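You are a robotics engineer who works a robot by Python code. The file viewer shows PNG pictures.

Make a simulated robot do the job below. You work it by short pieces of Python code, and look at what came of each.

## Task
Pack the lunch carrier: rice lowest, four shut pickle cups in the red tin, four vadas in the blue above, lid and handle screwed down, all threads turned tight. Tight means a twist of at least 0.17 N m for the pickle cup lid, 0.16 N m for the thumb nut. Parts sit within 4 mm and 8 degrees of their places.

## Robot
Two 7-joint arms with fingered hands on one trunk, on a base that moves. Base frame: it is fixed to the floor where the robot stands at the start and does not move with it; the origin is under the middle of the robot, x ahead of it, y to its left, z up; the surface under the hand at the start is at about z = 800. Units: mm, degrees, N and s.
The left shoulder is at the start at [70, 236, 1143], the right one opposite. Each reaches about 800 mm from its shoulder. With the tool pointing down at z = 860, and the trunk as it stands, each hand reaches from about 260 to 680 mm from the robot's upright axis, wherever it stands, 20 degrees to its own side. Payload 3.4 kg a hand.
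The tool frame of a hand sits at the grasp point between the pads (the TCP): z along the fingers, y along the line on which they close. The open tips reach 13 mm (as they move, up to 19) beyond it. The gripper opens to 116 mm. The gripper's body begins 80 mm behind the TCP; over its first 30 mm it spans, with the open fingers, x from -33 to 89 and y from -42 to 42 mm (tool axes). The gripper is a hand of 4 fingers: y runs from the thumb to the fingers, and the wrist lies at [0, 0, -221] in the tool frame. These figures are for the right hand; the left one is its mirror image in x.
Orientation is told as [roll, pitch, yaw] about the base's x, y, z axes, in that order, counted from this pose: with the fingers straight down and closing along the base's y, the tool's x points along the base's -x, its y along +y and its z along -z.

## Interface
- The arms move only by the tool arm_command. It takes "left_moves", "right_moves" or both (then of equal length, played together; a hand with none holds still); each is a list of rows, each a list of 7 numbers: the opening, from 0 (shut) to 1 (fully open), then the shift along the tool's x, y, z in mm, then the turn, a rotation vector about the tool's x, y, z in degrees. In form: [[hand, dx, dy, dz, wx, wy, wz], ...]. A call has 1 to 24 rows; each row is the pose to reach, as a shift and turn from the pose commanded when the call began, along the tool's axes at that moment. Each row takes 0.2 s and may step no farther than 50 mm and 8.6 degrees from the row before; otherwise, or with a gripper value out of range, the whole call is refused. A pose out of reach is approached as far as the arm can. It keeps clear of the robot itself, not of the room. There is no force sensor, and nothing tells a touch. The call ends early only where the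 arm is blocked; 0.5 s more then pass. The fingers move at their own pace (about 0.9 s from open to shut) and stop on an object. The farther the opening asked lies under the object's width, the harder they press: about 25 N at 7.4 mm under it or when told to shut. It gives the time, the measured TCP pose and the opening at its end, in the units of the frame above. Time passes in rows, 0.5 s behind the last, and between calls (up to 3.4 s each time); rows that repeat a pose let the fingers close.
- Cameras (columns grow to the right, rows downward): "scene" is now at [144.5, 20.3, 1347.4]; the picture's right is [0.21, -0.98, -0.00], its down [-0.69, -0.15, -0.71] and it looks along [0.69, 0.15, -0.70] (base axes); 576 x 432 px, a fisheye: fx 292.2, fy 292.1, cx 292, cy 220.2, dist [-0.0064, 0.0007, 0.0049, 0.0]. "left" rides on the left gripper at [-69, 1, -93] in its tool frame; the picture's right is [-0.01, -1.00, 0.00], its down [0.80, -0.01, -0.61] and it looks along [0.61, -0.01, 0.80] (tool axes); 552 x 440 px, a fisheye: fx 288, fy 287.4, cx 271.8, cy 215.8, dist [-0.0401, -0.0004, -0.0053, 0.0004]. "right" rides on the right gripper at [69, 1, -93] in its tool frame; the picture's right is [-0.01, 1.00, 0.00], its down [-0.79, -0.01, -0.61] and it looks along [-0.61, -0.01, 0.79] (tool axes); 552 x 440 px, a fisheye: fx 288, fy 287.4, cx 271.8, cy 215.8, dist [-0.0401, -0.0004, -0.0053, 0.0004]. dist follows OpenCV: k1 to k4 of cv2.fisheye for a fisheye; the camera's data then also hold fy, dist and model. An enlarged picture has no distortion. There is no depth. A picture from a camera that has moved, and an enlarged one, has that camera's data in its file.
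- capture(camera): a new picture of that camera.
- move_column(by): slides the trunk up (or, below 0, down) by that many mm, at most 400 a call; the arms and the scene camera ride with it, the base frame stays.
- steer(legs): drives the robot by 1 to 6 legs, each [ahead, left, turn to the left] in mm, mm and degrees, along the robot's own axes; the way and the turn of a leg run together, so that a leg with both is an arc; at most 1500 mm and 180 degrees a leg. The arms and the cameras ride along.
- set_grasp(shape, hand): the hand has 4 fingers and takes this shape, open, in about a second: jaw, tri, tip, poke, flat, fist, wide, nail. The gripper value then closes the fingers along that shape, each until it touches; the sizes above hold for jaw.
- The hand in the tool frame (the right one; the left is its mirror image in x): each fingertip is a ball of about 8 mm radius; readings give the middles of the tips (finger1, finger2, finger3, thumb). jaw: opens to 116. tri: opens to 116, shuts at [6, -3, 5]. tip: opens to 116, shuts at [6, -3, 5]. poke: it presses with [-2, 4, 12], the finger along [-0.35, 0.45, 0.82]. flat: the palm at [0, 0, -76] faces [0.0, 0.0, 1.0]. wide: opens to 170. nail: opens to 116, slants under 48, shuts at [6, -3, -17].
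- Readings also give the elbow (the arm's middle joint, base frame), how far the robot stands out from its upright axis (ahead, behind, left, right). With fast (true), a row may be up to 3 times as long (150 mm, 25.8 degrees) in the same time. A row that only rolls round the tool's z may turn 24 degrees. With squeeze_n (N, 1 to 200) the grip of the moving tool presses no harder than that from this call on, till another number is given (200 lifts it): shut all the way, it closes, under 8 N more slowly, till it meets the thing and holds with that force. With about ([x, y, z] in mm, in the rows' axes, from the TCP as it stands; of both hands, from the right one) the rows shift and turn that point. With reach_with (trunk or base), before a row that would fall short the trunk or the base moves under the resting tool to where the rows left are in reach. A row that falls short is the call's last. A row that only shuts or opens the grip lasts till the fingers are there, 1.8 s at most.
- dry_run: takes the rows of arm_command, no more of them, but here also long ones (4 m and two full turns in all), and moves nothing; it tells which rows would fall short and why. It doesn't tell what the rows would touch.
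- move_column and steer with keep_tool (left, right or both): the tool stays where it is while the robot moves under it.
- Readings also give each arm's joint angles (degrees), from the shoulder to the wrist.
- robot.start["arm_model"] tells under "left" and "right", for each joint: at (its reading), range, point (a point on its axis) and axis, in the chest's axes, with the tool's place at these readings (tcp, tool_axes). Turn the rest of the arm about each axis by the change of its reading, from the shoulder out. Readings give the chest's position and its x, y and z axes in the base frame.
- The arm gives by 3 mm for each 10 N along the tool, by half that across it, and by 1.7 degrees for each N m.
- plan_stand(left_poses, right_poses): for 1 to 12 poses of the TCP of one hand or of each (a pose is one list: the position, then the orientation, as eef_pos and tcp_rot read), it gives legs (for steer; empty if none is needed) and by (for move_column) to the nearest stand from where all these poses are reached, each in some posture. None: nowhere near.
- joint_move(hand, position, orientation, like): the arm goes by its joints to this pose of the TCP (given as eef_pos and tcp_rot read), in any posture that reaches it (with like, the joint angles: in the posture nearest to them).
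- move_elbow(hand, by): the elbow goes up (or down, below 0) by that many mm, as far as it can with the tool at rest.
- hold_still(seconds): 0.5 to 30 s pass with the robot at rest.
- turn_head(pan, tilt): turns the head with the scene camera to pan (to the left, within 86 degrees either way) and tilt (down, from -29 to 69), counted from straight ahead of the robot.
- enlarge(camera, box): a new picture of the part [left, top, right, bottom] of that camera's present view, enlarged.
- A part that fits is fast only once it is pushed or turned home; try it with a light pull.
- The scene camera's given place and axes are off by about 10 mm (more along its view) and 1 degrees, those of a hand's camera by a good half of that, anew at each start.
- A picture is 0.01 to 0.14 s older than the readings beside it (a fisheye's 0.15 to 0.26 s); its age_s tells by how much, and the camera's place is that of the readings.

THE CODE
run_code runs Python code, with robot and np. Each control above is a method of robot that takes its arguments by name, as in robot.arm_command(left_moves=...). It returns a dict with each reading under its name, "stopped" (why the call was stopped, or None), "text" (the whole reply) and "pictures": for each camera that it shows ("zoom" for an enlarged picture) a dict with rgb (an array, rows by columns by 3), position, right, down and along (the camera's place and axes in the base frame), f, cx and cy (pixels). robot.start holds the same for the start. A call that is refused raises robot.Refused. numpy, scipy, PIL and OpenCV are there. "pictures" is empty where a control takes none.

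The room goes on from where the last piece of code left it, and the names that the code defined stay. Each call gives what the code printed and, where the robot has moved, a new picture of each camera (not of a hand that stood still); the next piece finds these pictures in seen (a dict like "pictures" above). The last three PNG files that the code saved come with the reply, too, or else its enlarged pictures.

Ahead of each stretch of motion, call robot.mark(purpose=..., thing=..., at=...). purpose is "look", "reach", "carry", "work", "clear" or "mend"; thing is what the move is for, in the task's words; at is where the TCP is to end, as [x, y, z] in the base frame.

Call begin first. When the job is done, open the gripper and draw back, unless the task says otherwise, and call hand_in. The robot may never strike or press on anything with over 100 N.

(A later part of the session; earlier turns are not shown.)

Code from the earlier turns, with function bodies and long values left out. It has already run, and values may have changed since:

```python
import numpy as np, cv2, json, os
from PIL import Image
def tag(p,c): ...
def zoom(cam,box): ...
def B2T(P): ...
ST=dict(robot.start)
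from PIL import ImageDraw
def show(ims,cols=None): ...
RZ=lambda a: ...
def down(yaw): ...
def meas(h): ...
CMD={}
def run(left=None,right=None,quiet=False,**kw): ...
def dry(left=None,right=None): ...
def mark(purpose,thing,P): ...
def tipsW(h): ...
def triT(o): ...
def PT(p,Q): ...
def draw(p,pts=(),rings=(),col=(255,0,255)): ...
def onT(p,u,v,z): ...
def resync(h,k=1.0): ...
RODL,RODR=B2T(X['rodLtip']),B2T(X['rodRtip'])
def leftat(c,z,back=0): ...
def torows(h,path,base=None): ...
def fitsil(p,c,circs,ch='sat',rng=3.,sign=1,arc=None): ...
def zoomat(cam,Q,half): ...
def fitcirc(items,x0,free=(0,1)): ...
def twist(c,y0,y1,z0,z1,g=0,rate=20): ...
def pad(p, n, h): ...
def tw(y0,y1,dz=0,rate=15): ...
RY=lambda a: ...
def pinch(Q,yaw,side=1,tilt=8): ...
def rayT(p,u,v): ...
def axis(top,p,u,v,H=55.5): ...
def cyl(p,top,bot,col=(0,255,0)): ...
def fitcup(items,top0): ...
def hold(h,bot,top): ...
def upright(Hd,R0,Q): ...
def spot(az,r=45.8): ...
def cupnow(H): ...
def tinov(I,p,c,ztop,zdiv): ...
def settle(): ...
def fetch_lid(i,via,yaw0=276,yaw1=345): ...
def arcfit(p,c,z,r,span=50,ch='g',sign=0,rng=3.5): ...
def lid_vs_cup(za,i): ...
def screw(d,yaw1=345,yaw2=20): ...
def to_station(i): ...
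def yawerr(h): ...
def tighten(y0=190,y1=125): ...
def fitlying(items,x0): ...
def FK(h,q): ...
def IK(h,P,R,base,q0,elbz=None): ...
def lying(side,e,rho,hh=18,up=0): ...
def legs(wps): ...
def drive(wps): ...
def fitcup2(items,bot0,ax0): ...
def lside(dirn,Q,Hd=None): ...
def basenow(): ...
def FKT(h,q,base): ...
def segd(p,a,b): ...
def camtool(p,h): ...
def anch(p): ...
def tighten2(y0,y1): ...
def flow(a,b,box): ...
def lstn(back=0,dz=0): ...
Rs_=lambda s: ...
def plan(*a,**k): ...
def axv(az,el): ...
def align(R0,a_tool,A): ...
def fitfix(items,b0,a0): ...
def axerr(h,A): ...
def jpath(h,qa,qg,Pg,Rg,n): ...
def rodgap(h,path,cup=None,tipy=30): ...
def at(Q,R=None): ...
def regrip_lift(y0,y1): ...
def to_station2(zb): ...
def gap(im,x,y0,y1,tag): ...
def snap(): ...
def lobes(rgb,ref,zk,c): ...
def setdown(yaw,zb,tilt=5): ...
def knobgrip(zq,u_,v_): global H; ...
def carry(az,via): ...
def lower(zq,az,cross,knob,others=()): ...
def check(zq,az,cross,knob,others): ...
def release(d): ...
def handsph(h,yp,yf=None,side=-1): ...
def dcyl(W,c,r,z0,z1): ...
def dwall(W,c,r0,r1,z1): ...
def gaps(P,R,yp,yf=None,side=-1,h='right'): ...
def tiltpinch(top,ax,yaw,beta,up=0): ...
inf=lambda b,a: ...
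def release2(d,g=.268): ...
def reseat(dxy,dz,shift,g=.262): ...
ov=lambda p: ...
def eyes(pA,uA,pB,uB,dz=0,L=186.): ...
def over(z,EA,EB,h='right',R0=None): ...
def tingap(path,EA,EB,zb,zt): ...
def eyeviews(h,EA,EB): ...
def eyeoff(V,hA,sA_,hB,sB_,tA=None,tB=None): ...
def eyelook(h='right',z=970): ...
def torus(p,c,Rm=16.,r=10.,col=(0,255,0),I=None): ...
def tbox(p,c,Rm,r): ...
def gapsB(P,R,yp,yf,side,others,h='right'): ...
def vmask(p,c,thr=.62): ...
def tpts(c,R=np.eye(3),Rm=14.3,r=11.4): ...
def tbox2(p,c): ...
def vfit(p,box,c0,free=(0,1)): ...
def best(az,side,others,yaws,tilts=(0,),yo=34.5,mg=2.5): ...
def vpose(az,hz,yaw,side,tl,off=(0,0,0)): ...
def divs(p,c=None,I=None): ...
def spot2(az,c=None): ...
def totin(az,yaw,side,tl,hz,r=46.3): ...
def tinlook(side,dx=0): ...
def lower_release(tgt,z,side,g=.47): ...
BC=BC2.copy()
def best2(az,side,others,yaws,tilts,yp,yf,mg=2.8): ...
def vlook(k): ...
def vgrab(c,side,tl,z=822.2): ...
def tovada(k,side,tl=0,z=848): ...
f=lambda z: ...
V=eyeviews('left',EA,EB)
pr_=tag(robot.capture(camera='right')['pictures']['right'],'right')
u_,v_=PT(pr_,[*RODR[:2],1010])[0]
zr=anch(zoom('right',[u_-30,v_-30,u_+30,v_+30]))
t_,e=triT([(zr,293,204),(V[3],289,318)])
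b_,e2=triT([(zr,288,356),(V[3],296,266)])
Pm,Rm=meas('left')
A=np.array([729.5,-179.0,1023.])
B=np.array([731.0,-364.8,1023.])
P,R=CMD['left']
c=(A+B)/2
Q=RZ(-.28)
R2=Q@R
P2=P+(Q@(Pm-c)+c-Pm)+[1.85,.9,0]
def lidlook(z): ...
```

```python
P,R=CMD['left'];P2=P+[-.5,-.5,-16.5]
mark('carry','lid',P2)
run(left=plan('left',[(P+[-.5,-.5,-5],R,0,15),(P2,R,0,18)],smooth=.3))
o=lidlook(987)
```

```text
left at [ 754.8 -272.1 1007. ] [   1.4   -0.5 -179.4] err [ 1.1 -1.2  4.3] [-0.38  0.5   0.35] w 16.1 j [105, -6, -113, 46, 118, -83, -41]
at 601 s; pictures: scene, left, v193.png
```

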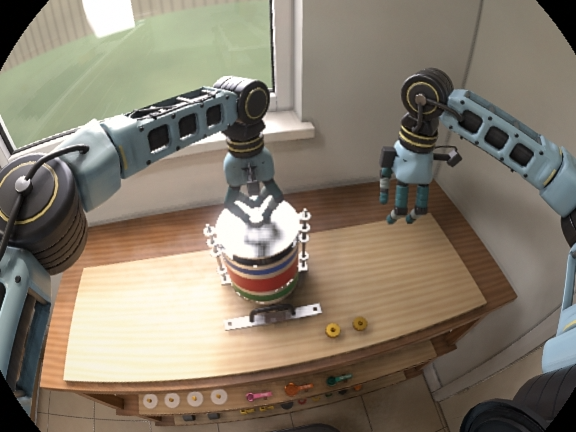

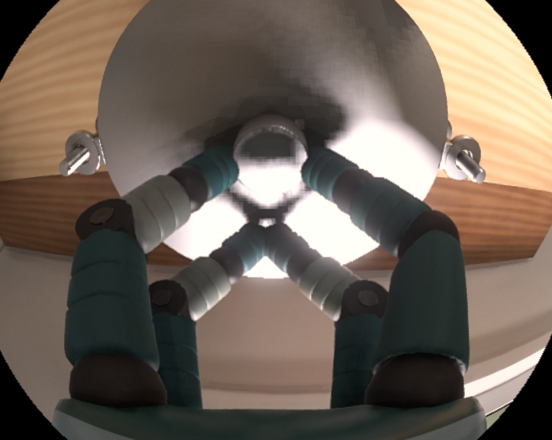

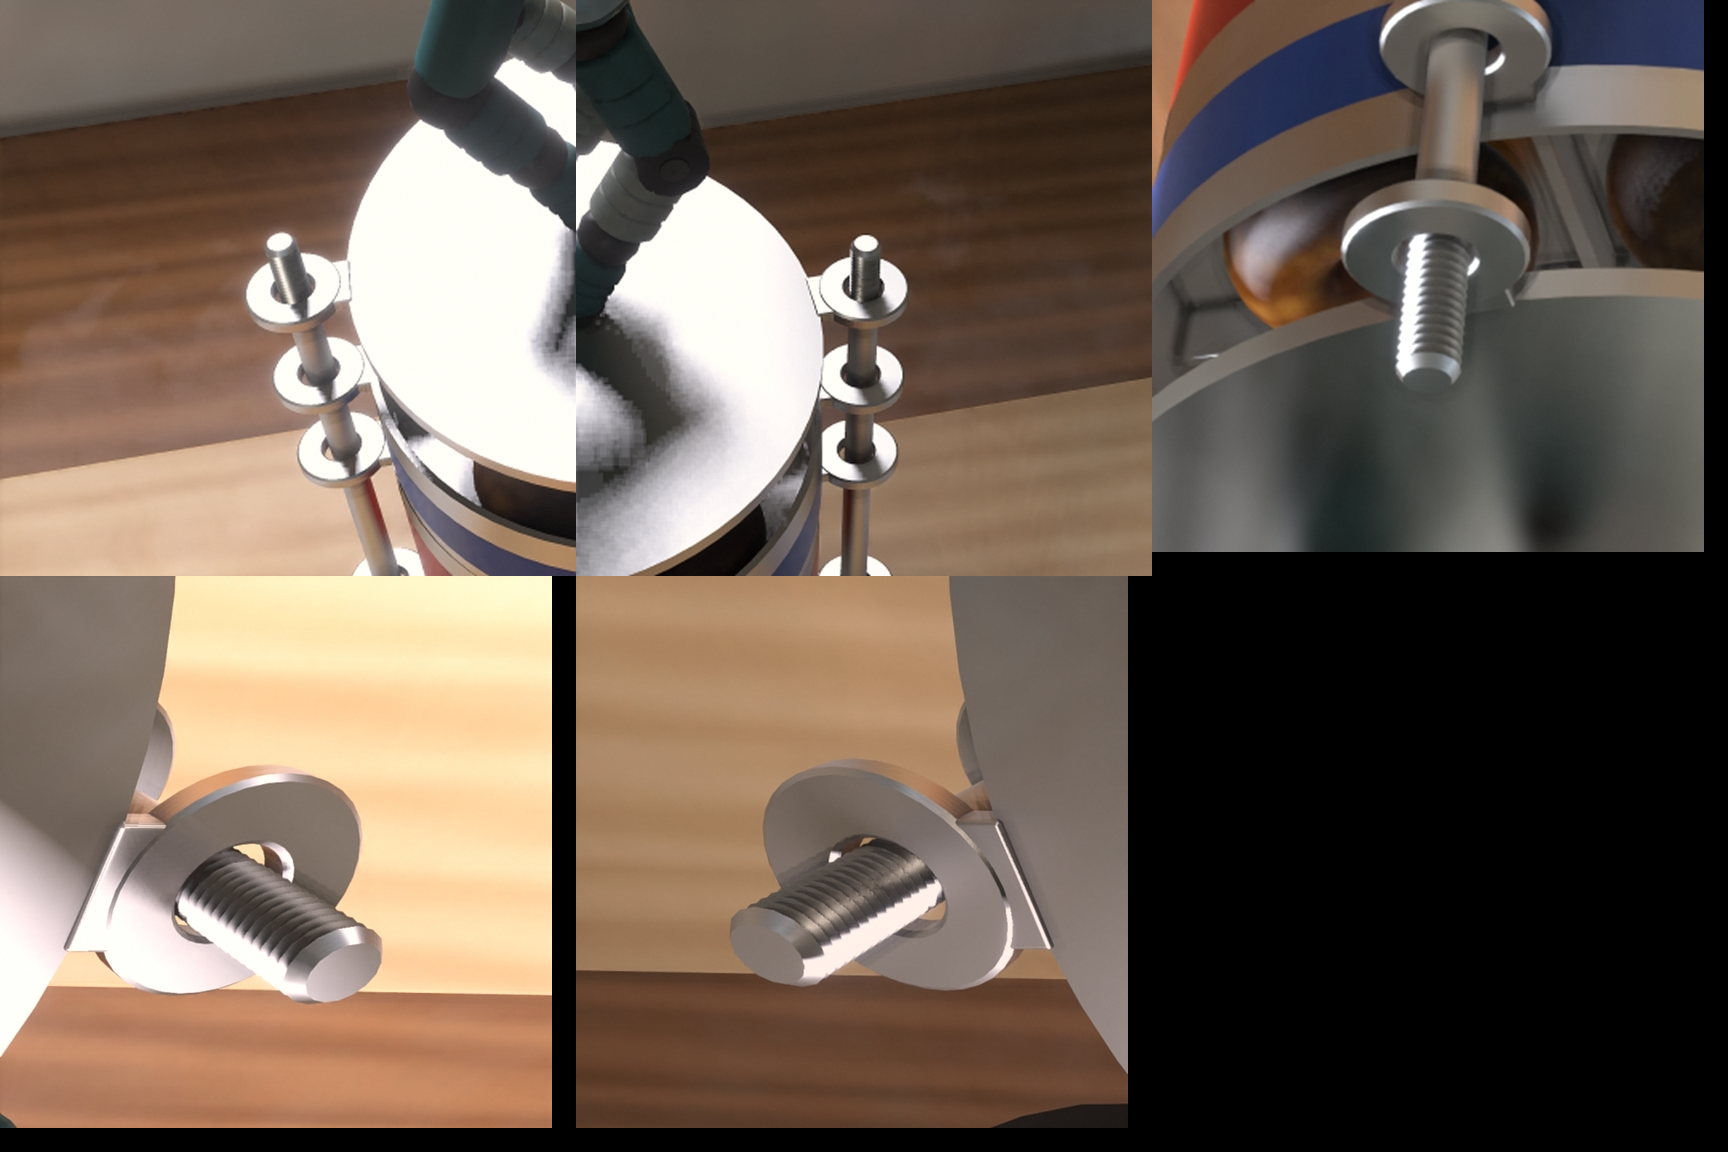

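```python
P,R=CMD['left'];P2=P+[0,0,-9]
o0=o
run(left=plan('left',[(P2,R,0,12)],smooth=.2))
o=lidlook(978)
```

```text
left at [ 754.1 -270.   995.6] [   1.4   -0.5 -179.4] err [0.4 0.9 1.9] [-0.38  0.5   0.35] w 16.2 j [105, -7, -115, 46, 120, -81, -42]
at 602 s; pictures: scene, left, v194.png
```

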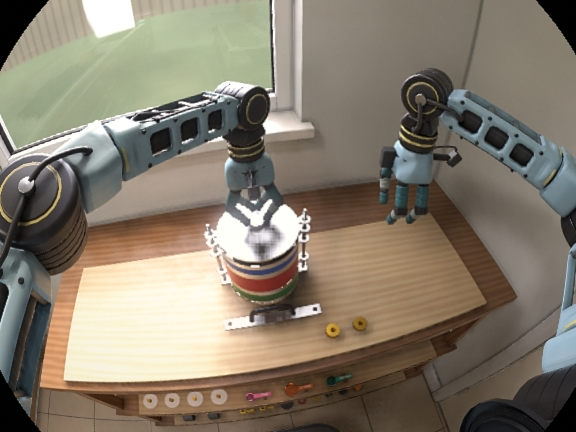

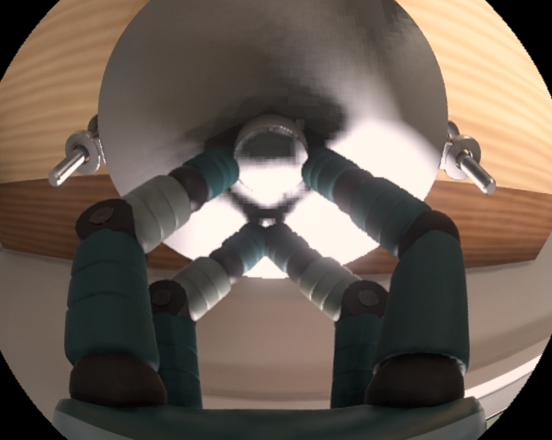

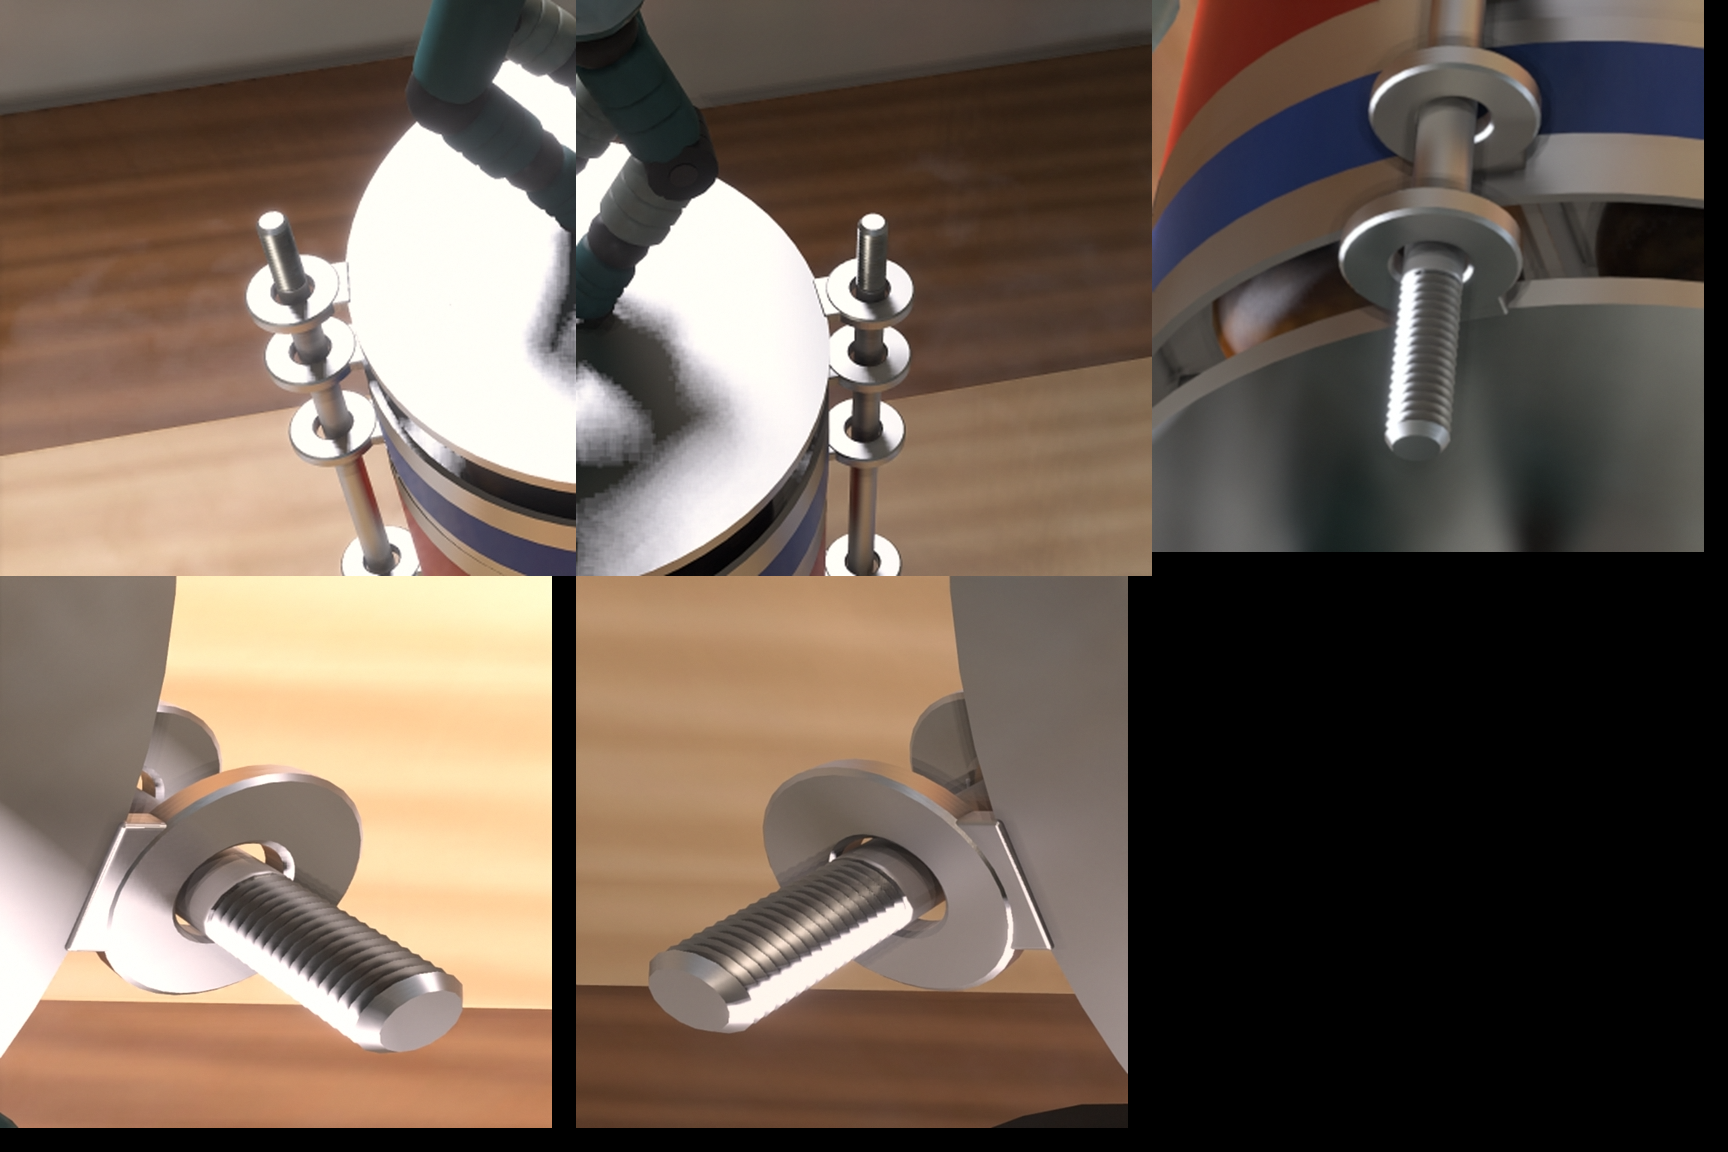

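```python
P,R=CMD['left'];P2=P+[-.6,0,-12]
mark('carry','lid',P2)
run(left=plan('left',[(P+[-.6,0,-4],R,0,14),(P2,R,0,12)],smooth=.2))
zr=anch(zoom('right',[190,255,330,365]));zs=zoomat('scene',[*BC,945],110);k1=anch(zoom('left',[428,122,498,192]));show([zr['rgb'],zs['rgb'],k1['rgb']])
```

```text
left at [ 754.2 -271.5  983.9] [   1.4   -0.5 -179.4] err [ 1.2 -0.7  2.2] [-0.38  0.5   0.35] w 16.2 j [104, -7, -116, 46, 120, -80, -42]
at 604 s; pictures: scene, left, v195.png
```

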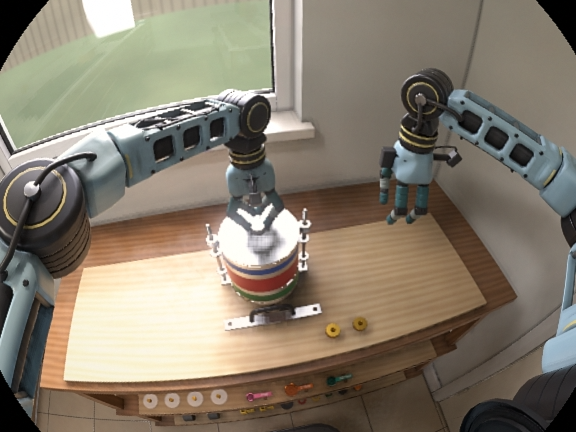

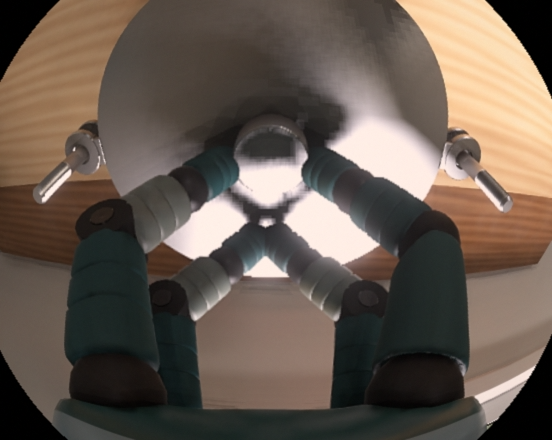

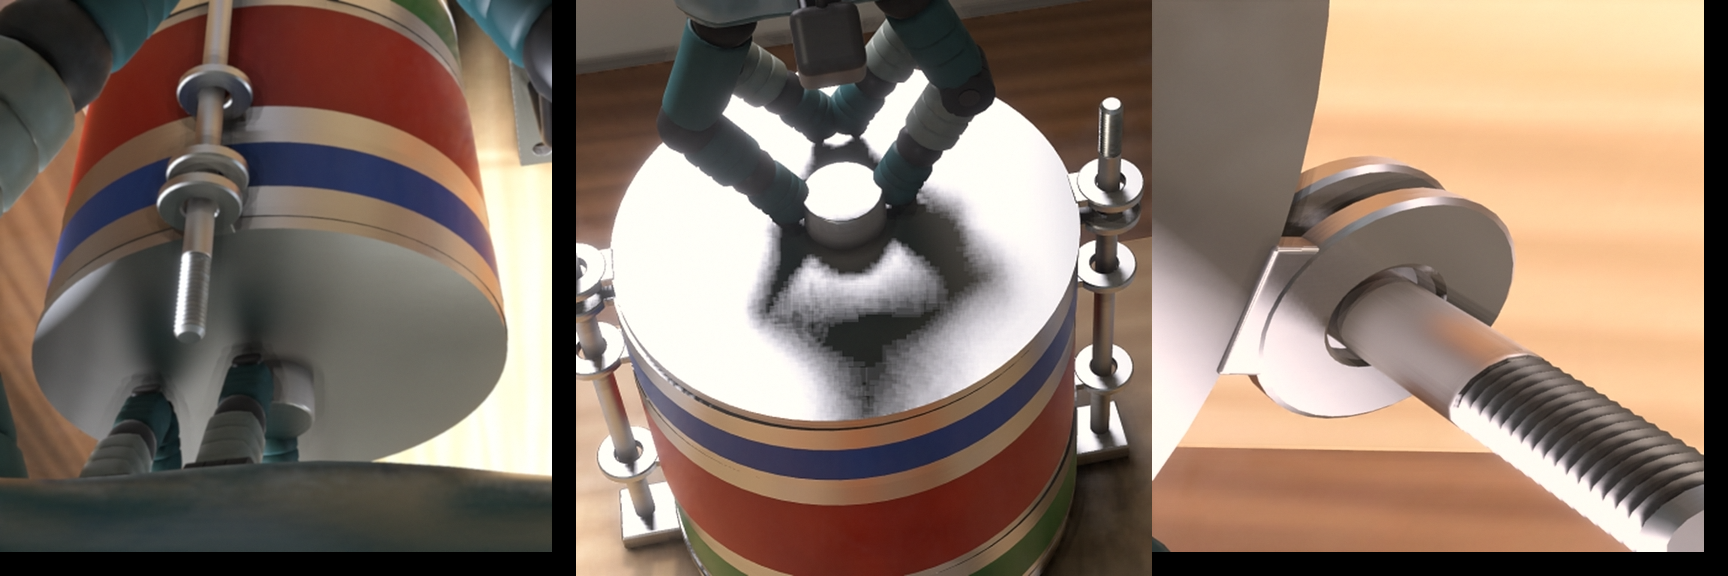

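```python
P,R=CMD['left'];P2=P+[0,0,-2.2]
mark('work','lid',P2)
run(left=plan('left',[(P2,R,0,8)],smooth=.2))
zr=anch(zoom('right',[190,255,330,365]));zs=zoomat('scene',[*BC,945],110);zh=zoomat('scene',[616,-271,830],62);show([zr['rgb'],zs['rgb'],zh['rgb']])
HG=np.array([616.4,-271.7,844.])
def hpose(Q,tl,yaw=90.3):
    R=RY(-tl)@down(yaw);return np.array(Q,float)-R@[0,0,4.7],R
def cgap(P,R,y,h='right'):
    C_,rad=handsph(h,y);W=P+C_@R.T
    return round(float((dcyl(W,BC,80.5,809,966)-rad).min()),1),round(float((np.minimum(dcyl(W,RODL[:2],13,810,1003.7),dcyl(W,RODR[:2],13,810,1003.7))-rad).min()),1),round(float((W[:,2]-rad).min()),1)
for tl in(0,15,20,25,30,35,40):
    P_,R_=hpose(HG,tl);print(tl,(R_@[0,0,-1]).round(2),[cgap(P_,R_,y) for y in(12,20,24)])
```

```text
left at [ 753.8 -271.7  982.7] [   1.4   -0.5 -179.4] err [ 0.7 -0.8  3.2] [-0.38  0.5   0.35] w 16.2 j [104, -7, -116, 47, 120, -80, -42]
0 [0. 0. 1.] [(-13.3, 77.3, 833.7), (-21.1, 75.7, 833.7), (-25.0, 73.0, 833.7)]
15 [-0.26  0.    0.97] [(0.8, 92.2, 830.6), (-6.8, 86.3, 828.5), (-10.5, 83.4, 827.5)]
20 [-0.34  0.    0.94] [(5.9, 96.3, 829.7), (-1.4, 90.4, 827.0), (-5.1, 87.6, 825.6)]
25 [-0.42  0.    0.91] [(11.2, 100.6, 829.0), (4.1, 94.8, 825.6), (0.5, 92.0, 823.9)]
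30 [-0.5   0.    0.87] [(16.6, 105.0, 828.3), (9.7, 99.5, 824.3), (6.3, 96.7, 822.3)]
35 [-0.57  0.    0.82] [(17.3, 105.7, 827.8), (10.8, 100.4, 823.2), (7.6, 97.8, 820.9)]
40 [-0.64  0.    0.77] [(18.2, 106.4, 827.3), (12.2, 101.5, 822.2), (9.1, 99.0, 819.6)]
at 605 s; pictures: scene, v196.png
```

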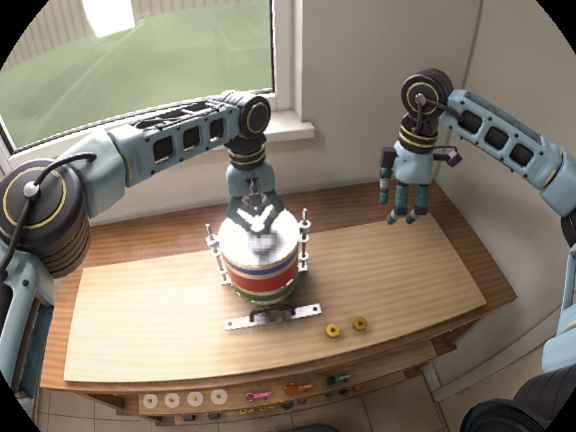

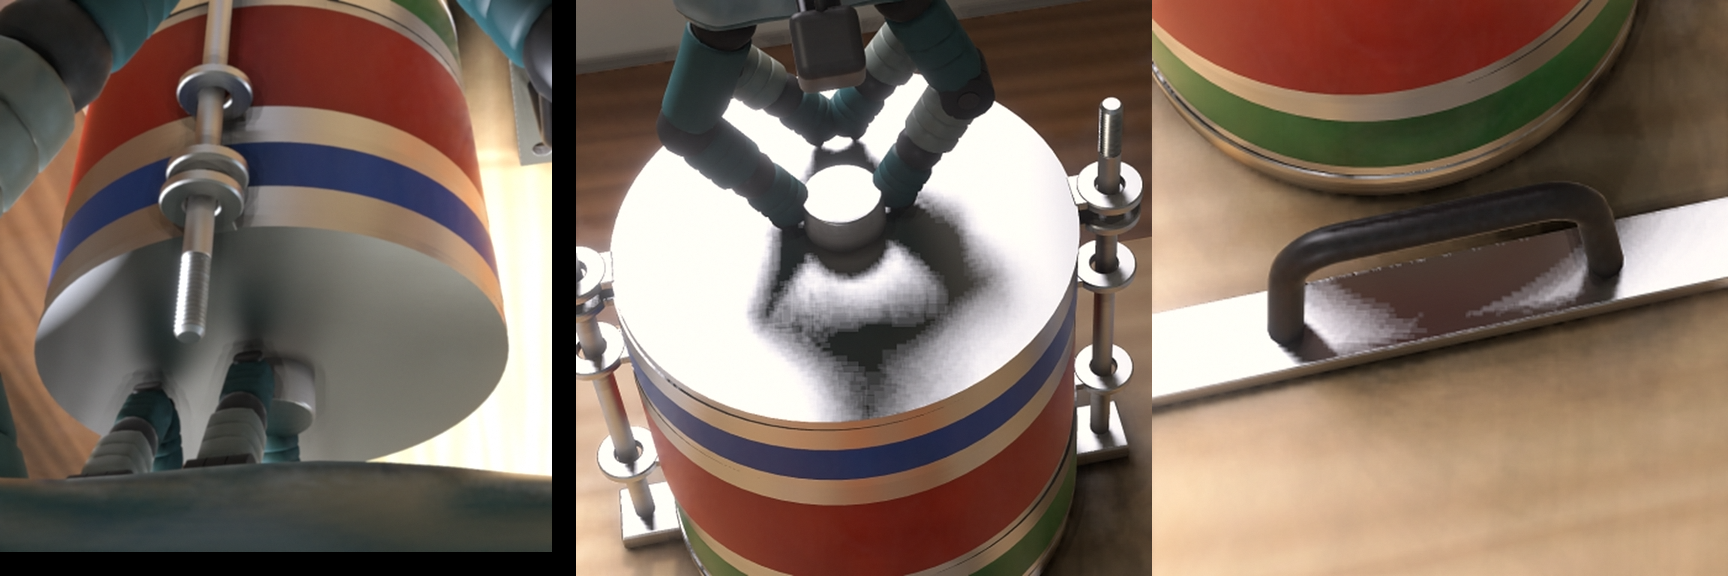

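```python
L1=onT(zh,135,333,816.8);L2=onT(zh,452,270,816.8);print(L1,L2,np.linalg.norm(L1-L2))
m=(L1+L2)/2
for z in(838,840,842,844,846): print(z,PT(zh,[m[0],m[1],z]))
print('dia',np.linalg.norm(onT(zh,117,310,822)-onT(zh,154,310,822)))
zh2=zoomat('scene',[616,-271,825],125);print(PT(zh2,[[615.8,-178.8,816.8],[617,-364.7,816.8]]))
bs=basenow();q0=np.array(ST['right_joint angles'])
for Q in(HG,[731.9,-271,1050],[731.9,-271,1016]):
    P_,R_=hpose(Q,30);print(IK('right',P_,R_,bs,q0))
ps=tag(robot.capture(camera='scene')['pictures']['scene'],'scene');print(B2T(np.array(ps['position'])))
P_,R_=hpose([731.9,-271,1045],30);C_,rad=handsph('right',12);W=P_+C_@R_.T
I=Image.fromarray(ps['rgb'].copy()).resize((1152,864));d=ImageDraw.Draw(I);cp=B2T(np.array(ps['position']))
q,_,el,wr=IK('right',P_,R_,bs,q0)
for w,r in list(zip(W,rad))+[(wr+(el-wr)*s,45+20*s) for s in np.linspace(0,1,8)]:
    u,v=PT(ps,w)[0]*2;rr=2*292*r/np.linalg.norm(w-cp);d.ellipse([u-rr,v-rr,u+rr,v+rr],outline=(255,0,255))
show([I,zh2['rgb']])
```

```text
[ 614.2 -226.8  816.8] [ 614.  -315.5  816.8] 88.70022547885658
838 [[290.74046919 266.67489704]]
840 [[290.3256879  263.30971166]]
842 [[289.90883094 259.92768601]]
844 [[289.48988268 256.52869335]]
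846 [[289.06882734 253.11260568]]
dia 10.120276676059786
[[ 60.09057447 305.47705819]
 [490.86497227 216.38209202]]
(array([  77.,   25., -108.,  118., -142.,   81.,  103.]), np.float64(0.0), array([ 515., -564., 1126.]), array([ 503., -272., 1040.]))
(array([  98.,   24.,  -89.,  101., -111.,   86.,   77.]), np.float64(0.0), array([ 522., -560., 1229.]), array([ 619., -271., 1246.]))
(array([  94.,   25.,  -91.,  102., -115.,   83.,   79.]), np.float64(0.0), array([ 524., -561., 1212.]), array([ 619., -271., 1212.]))
[ 341.18870004 -255.42208395 1395.5       ]
at 605 s; pictures: none, as the robot has not moved
```

```python
def hpts(c,top=866,hs=44.3,rc=14,z0=816.8,yaw=90):
    a=np.linspace(0,np.pi/2,7);L=[(hs,z) for z in np.linspace(z0,top-rc,8)]+[(hs-rc+rc*np.cos(x),top-rc+rc*np.sin(x)) for x in a]+[(s,top) for s in np.linspace(hs-rc,0,6)]
    L=L+[(-s,z) for s,z in L[::-1]];u=np.array([np.cos(np.radians(yaw)),np.sin(np.radians(yaw))])
    return np.array([[*(np.array(c[:2])+s*u),z] for s,z in L])
def line(I,p,Q,col=(0,255,0)):
    ImageDraw.Draw(I).line([tuple(q) for q in PT(p,Q)],fill=col);return I
zr=anch(zoom('right',[290,170,370,310]))
HC=np.array([616.4,-271.7])
ims=[line(Image.fromarray(p['rgb'].copy()),p,hpts(HC,864)) for p in(zh,zr)]
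show(ims+[draw(zh2,pts=[[615.8,-178.8,816.8],[617,-364.7,816.8]])])
I.resize((864,648)).save('sight.png')
```

```text
at 605 s; pictures: v198.png, sight.png
```

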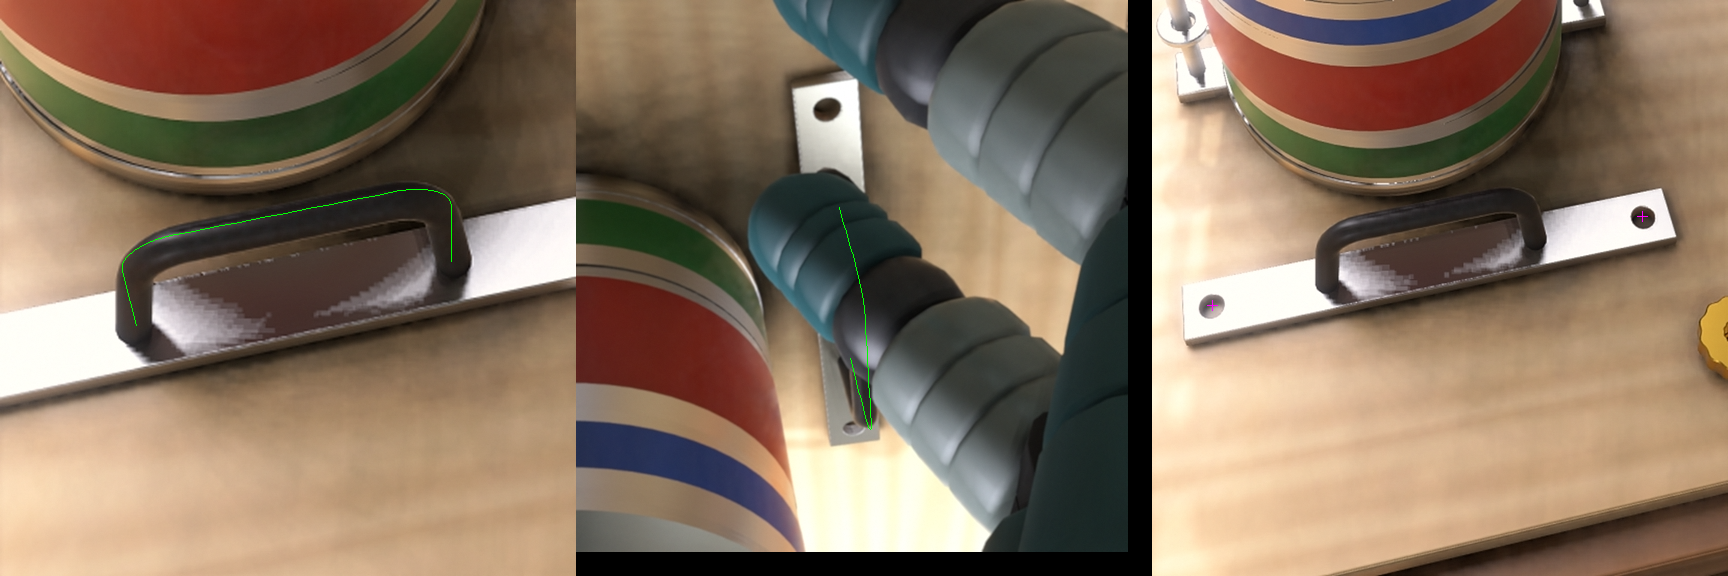

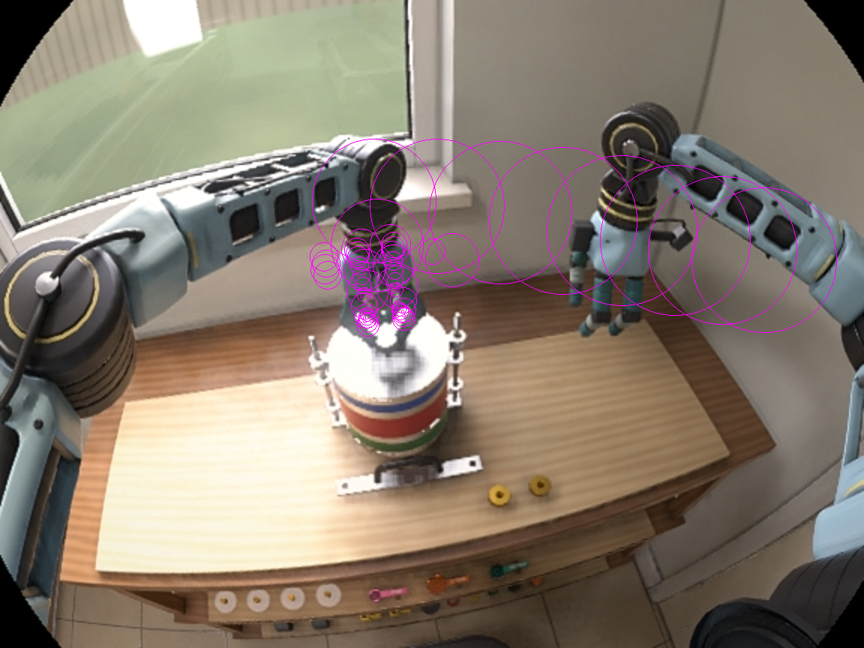

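```python
HG=np.array([616.4,-271.7,860.])
P,R=CMD['left']
p1=plan('left',[(P+[0,0,2],R,.36,8,41,.4)],smooth=.2)
p2=plan('left',[(P+[0,0,14],R,.36,50),([750,-268,1030],down(180),.36,160),([735,-200,1048],down(162),.36,220),([680,-20,1040],down(100),.36,240)],start=p1[-1][:2],g0=.36)
print([cgap(p,r,30,'left')[1] for p,r,g in p2])
resync('right');Pg,Rg=hpose(HG,29);Ph=Pg-Rg@[0,0,32]
pr=plan('right',[([600,-420,990],RY(-15)@down(86),.22,200),(Ph-Rg@[0,0,35]+[0,-10,0],Rg,.22,200),(Ph,Rg,.22,90)])
print([cgap(p,r,22)[:2] for p,r,g in pr],len(p2),len(pr))
mark('clear','lid',p2[2][0]);run(left=p1+p2[:3],quiet=True)
d_=dry(left=p2[3:],right=(pr+[pr[-1]]*9)[:len(p2)-3]) if len(p2)-3>=len(pr) else dry(left=(p2[3:]+[p2[-1]]*9)[:len(pr)],right=pr)
zs=zoomat('scene',[*BC,945],110);show([zs['rgb']])
```

```text
[20.8, 25.9, 33.7, 29.0, 22.5, 27.4, 33.7, 27.4, 27.9, 40.8, 62.1, 86.1, 110.5, 123.4, 128.1]
[(156.6, 122.7), (137.0, 107.0), (113.3, 91.0), (93.6, 84.7), (73.4, 82.9), (53.2, 85.2), (40.1, 91.6), (35.7, 103.7), (34.9, 114.1), (29.5, 114.1), (24.1, 110.9), (22.2, 109.8)] 15 12
12 rows; every row is in reach
left fingertips at the last pose, as now bent (base frame): [[612.0, 218.0, 1038.0], [630.0, 185.0, 1038.0], [680.0, 214.0, 1038.0], [661.0, 247.0, 1037.0]]
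right fingertips at the last pose, as now bent (base frame): [[642.0, -71.0, 876.0], [628.0, -36.0, 876.0], [670.0, -21.0, 900.0], [683.0, -56.0, 901.0]]
at 607 s; pictures: scene, left, v199.png
```

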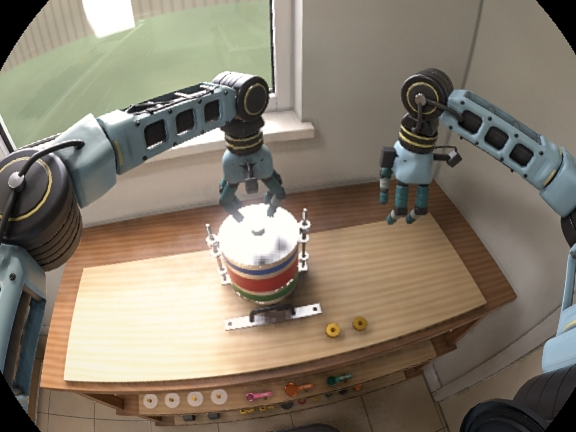

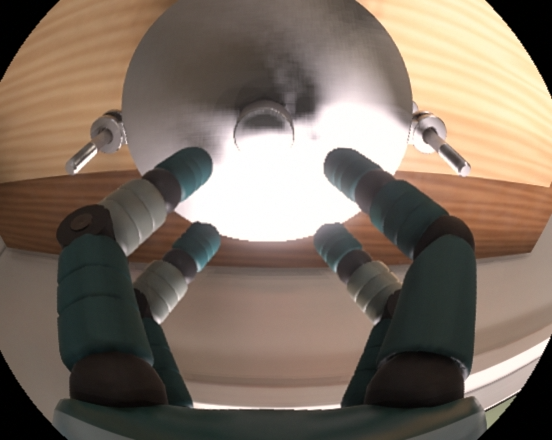

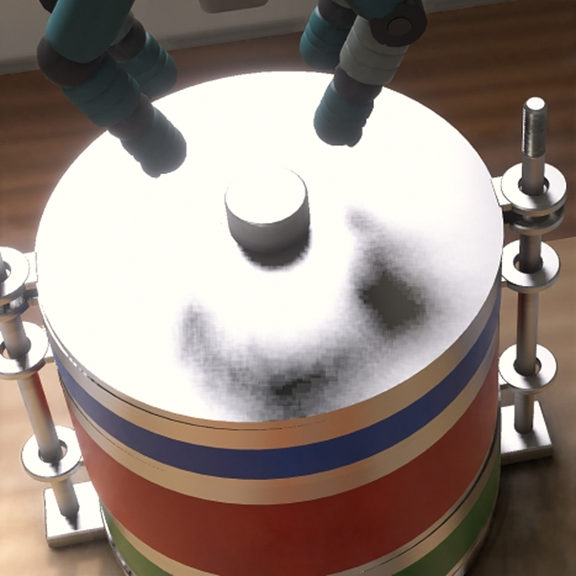

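```python
mark('reach','handle',Ph);run(left=p2[3:],right=pr)
pv=anch(zoom('right',[170,0,380,330]));zh=zoomat('scene',[616,-271,850],62)
zl=anch(zoom('left',[200,240,350,400]))
show([line(draw(pv,pts=[[615.8,-178.8,816.8],[617,-364.7,816.8]]),pv,hpts(HC,860,rc=16)),zh['rgb'],zl['rgb']]);print(tipsW('right').tolist())
```

```text
left at [ 681.1  -20.  1041.7] [  0.2   0.3 100.5] err [ 1.1 -0.   1.7] [-0.33  0.14  0.5 ] w 42.7 j [118, 48, -112, 99, 108, -86, -122]
right at [ 596.8 -268.6  892.9] [-28.7  -0.1  90.2] err [-1.8  3.1  0.8] [ 0.24  0.3  -0.06] w 26.5 j [83, 26, -105, 126, -134, 86, 105]
[[580.7, -287.9, 879.6], [580.4, -250.3, 878.8], [617.7, -248.8, 899.8], [617.7, -287.6, 899.5]]
at 611 s; pictures: scene, right, left, v200.png
```

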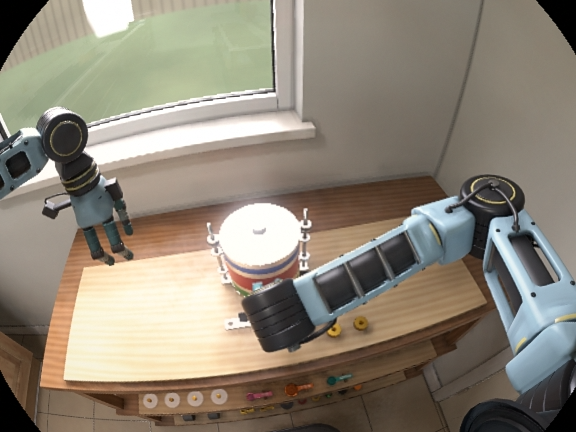

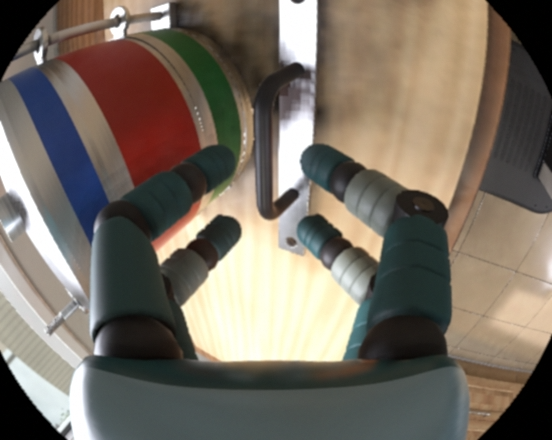

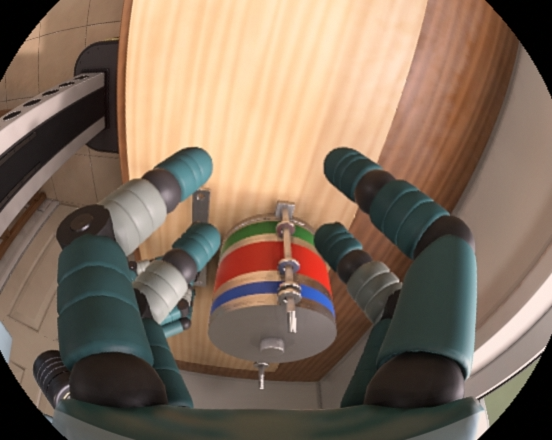

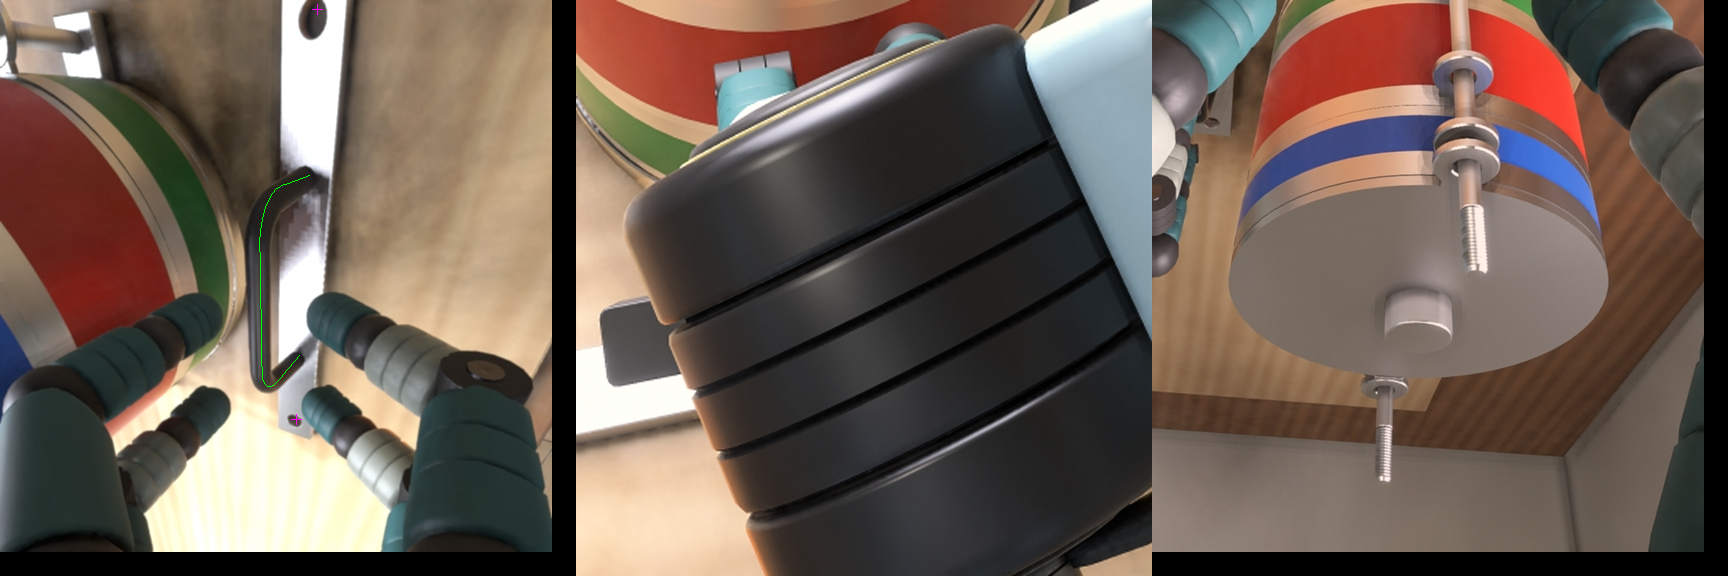

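```python
pv=anch(zoom('right',[170,0,380,330]));pg=anch(zoom('right',[225,55,325,230]));ph=anch(zoom('right',[275,225,310,260]))
I=line(draw(pv,pts=[[615.8,-178.8,816.8],[617,-364.7,816.8]]),pv,hpts(HC,860,rc=16))
show([I,line(Image.fromarray(pg['rgb'].copy()),pg,hpts(HC,860,rc=16)),draw(ph,pts=[[615.8,-178.8,816.8]])])
```

```text
at 611 s; pictures: v201.png
```

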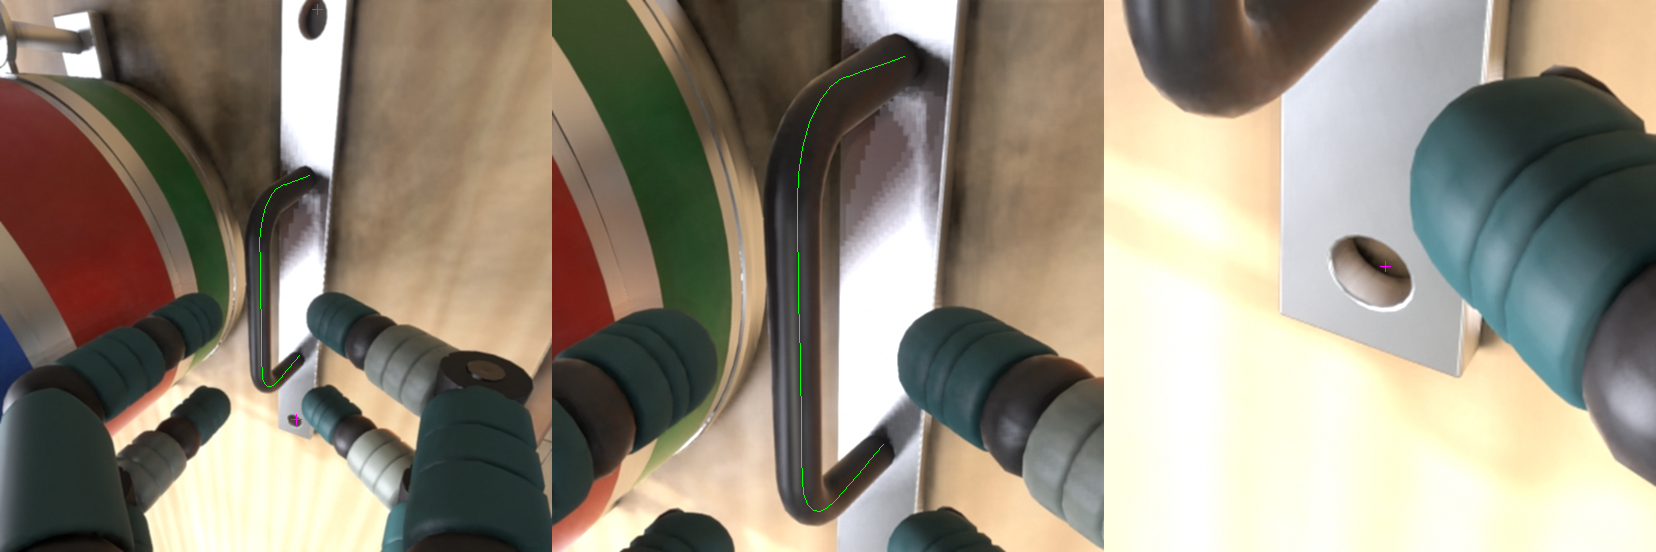

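```python
hA=onT(ph,267,273,816.8);hB=onT(pv,313,19,816.8);print(hA,hB,np.linalg.norm(hA-hB));hc=(hA+hB)/2
o_,dv=rayT(pg,243,300);s=(hc[0]-o_[0])/dv[0];G=o_+s*dv;print('grip axis',G, 'dia',np.linalg.norm(onT(pg,218,300,G[2])-onT(pg,268,300,G[2]))*np.cos(np.radians(29)))
yw=np.degrees(np.arctan2(*(hA-hB)[1::-1]));print('yaw',yw)
```

```text
[ 617.6 -177.1  816.8] [ 618.3 -362.6  816.8] 185.50132075001517
grip axis [ 617.95       -282.08176578  858.72987763] dia 9.348616901409631
yaw 90.21620946246236
at 611 s; pictures: none, as the robot has not moved
```

```python
resync('right');HG=np.array([617.95,-269.9,858.7])
Pg,Rg=hpose(HG,29,90.3);Pg=Pg+Rg@[0,0,1.0];print(cgap(Pg,Rg,19))
mark('reach','handle',Pg)
run(right=plan('right',[(Pg-Rg@[0,0,14],Rg,.19,50),(Pg,Rg,.19,35)],smooth=.3))
Pm,Rm=meas('right');o_=Rm.T@(HG-Pm);print('axis in tool',o_.round(1))
if abs(o_[1])<2.5 and 2<o_[2]<5.7:
    run(right=[(Pg,Rg,0.)]);print(ST['right_fingertips'])
pg=anch(zoom('right',[200,80,360,300]));zl=anch(zoom('left',[150,170,260,340]));show([line(Image.fromarray(pg['rgb'].copy()),pg,hpts(HG,858.7,rc=16)),zl['rgb']])
```

```text
(7.4, 96.6, 838.9)
right at [ 617.5 -270.9  860.8] [-28.7  -0.1  90.2] err [ 1.4 -1.  -1.1] [ 0.24  0.3  -0.06] w 21.5 j [80, 26, -107, 120, -138, 81, 103]
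axis in tool [-1.   0.6  2. ]
right at [ 617.9 -270.9  860.5] [-28.7  -0.1  90.2] err [ 1.7 -1.  -1.4] [ 0.24  0.3  -0.06] w 3.1 j [80, 26, -107, 120, -138, 81, 103]
[[19.4, 5.9, 3.2], [-18.7, 5.1, 2.0], [-19.0, -4.1, 2.4], [19.4, -3.6, 2.3]]
at 614 s; pictures: scene, right, v202.png
```

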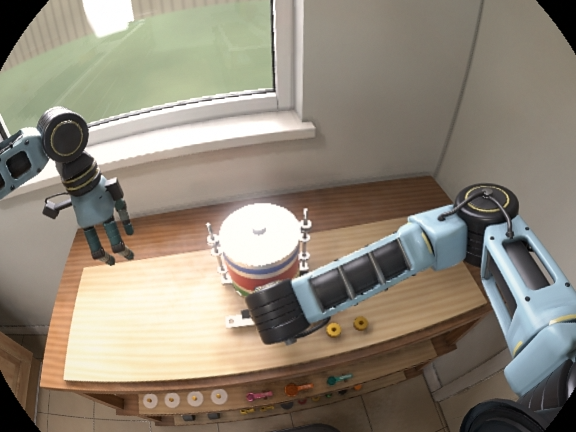

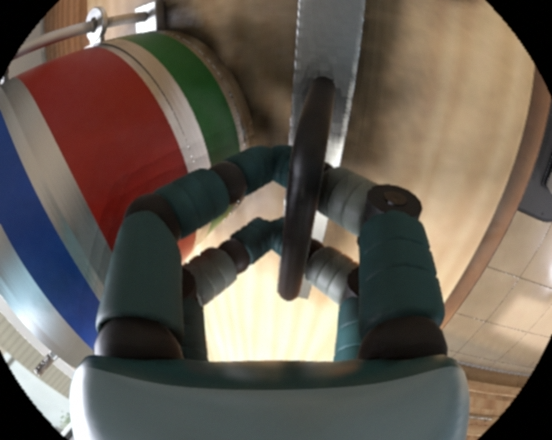

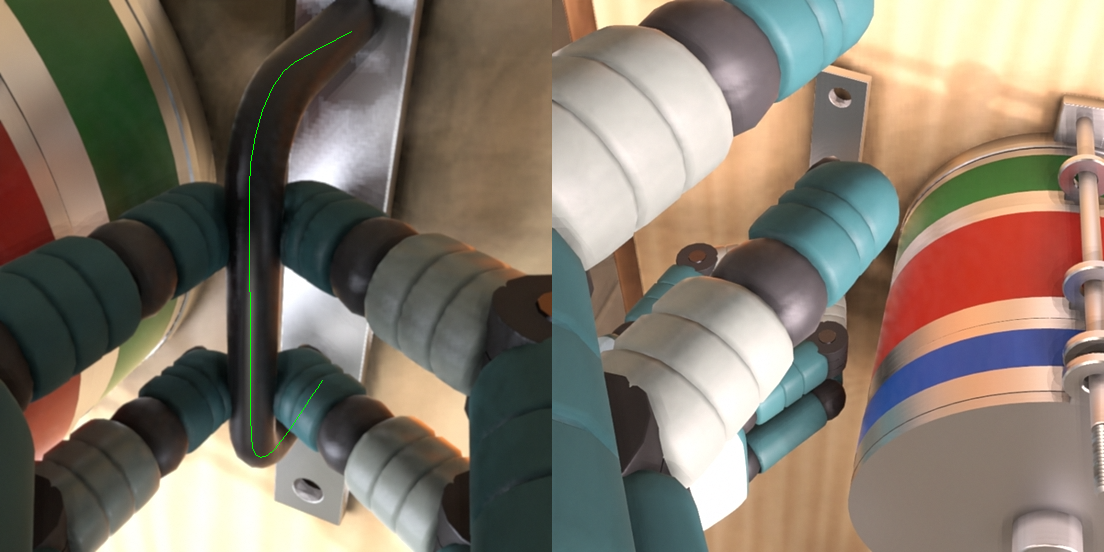

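```python
p0=anch(tag(robot.capture(camera='right')['pictures']['right'],'right'))
pg=anch(zoom('right',[200,0,420,330]));zl=anch(zoom('left',[150,170,260,340]));zh=zoom('scene',[210,280,310,350]);show([pg['rgb'],zl['rgb'],zh['rgb']]);print(ST['right_fingertips'])
```

```text
[[19.4, 5.9, 3.2], [-18.7, 5.1, 2.0], [-19.0, -4.1, 2.4], [19.4, -3.6, 2.3]]
at 614 s; pictures: v203.png
```

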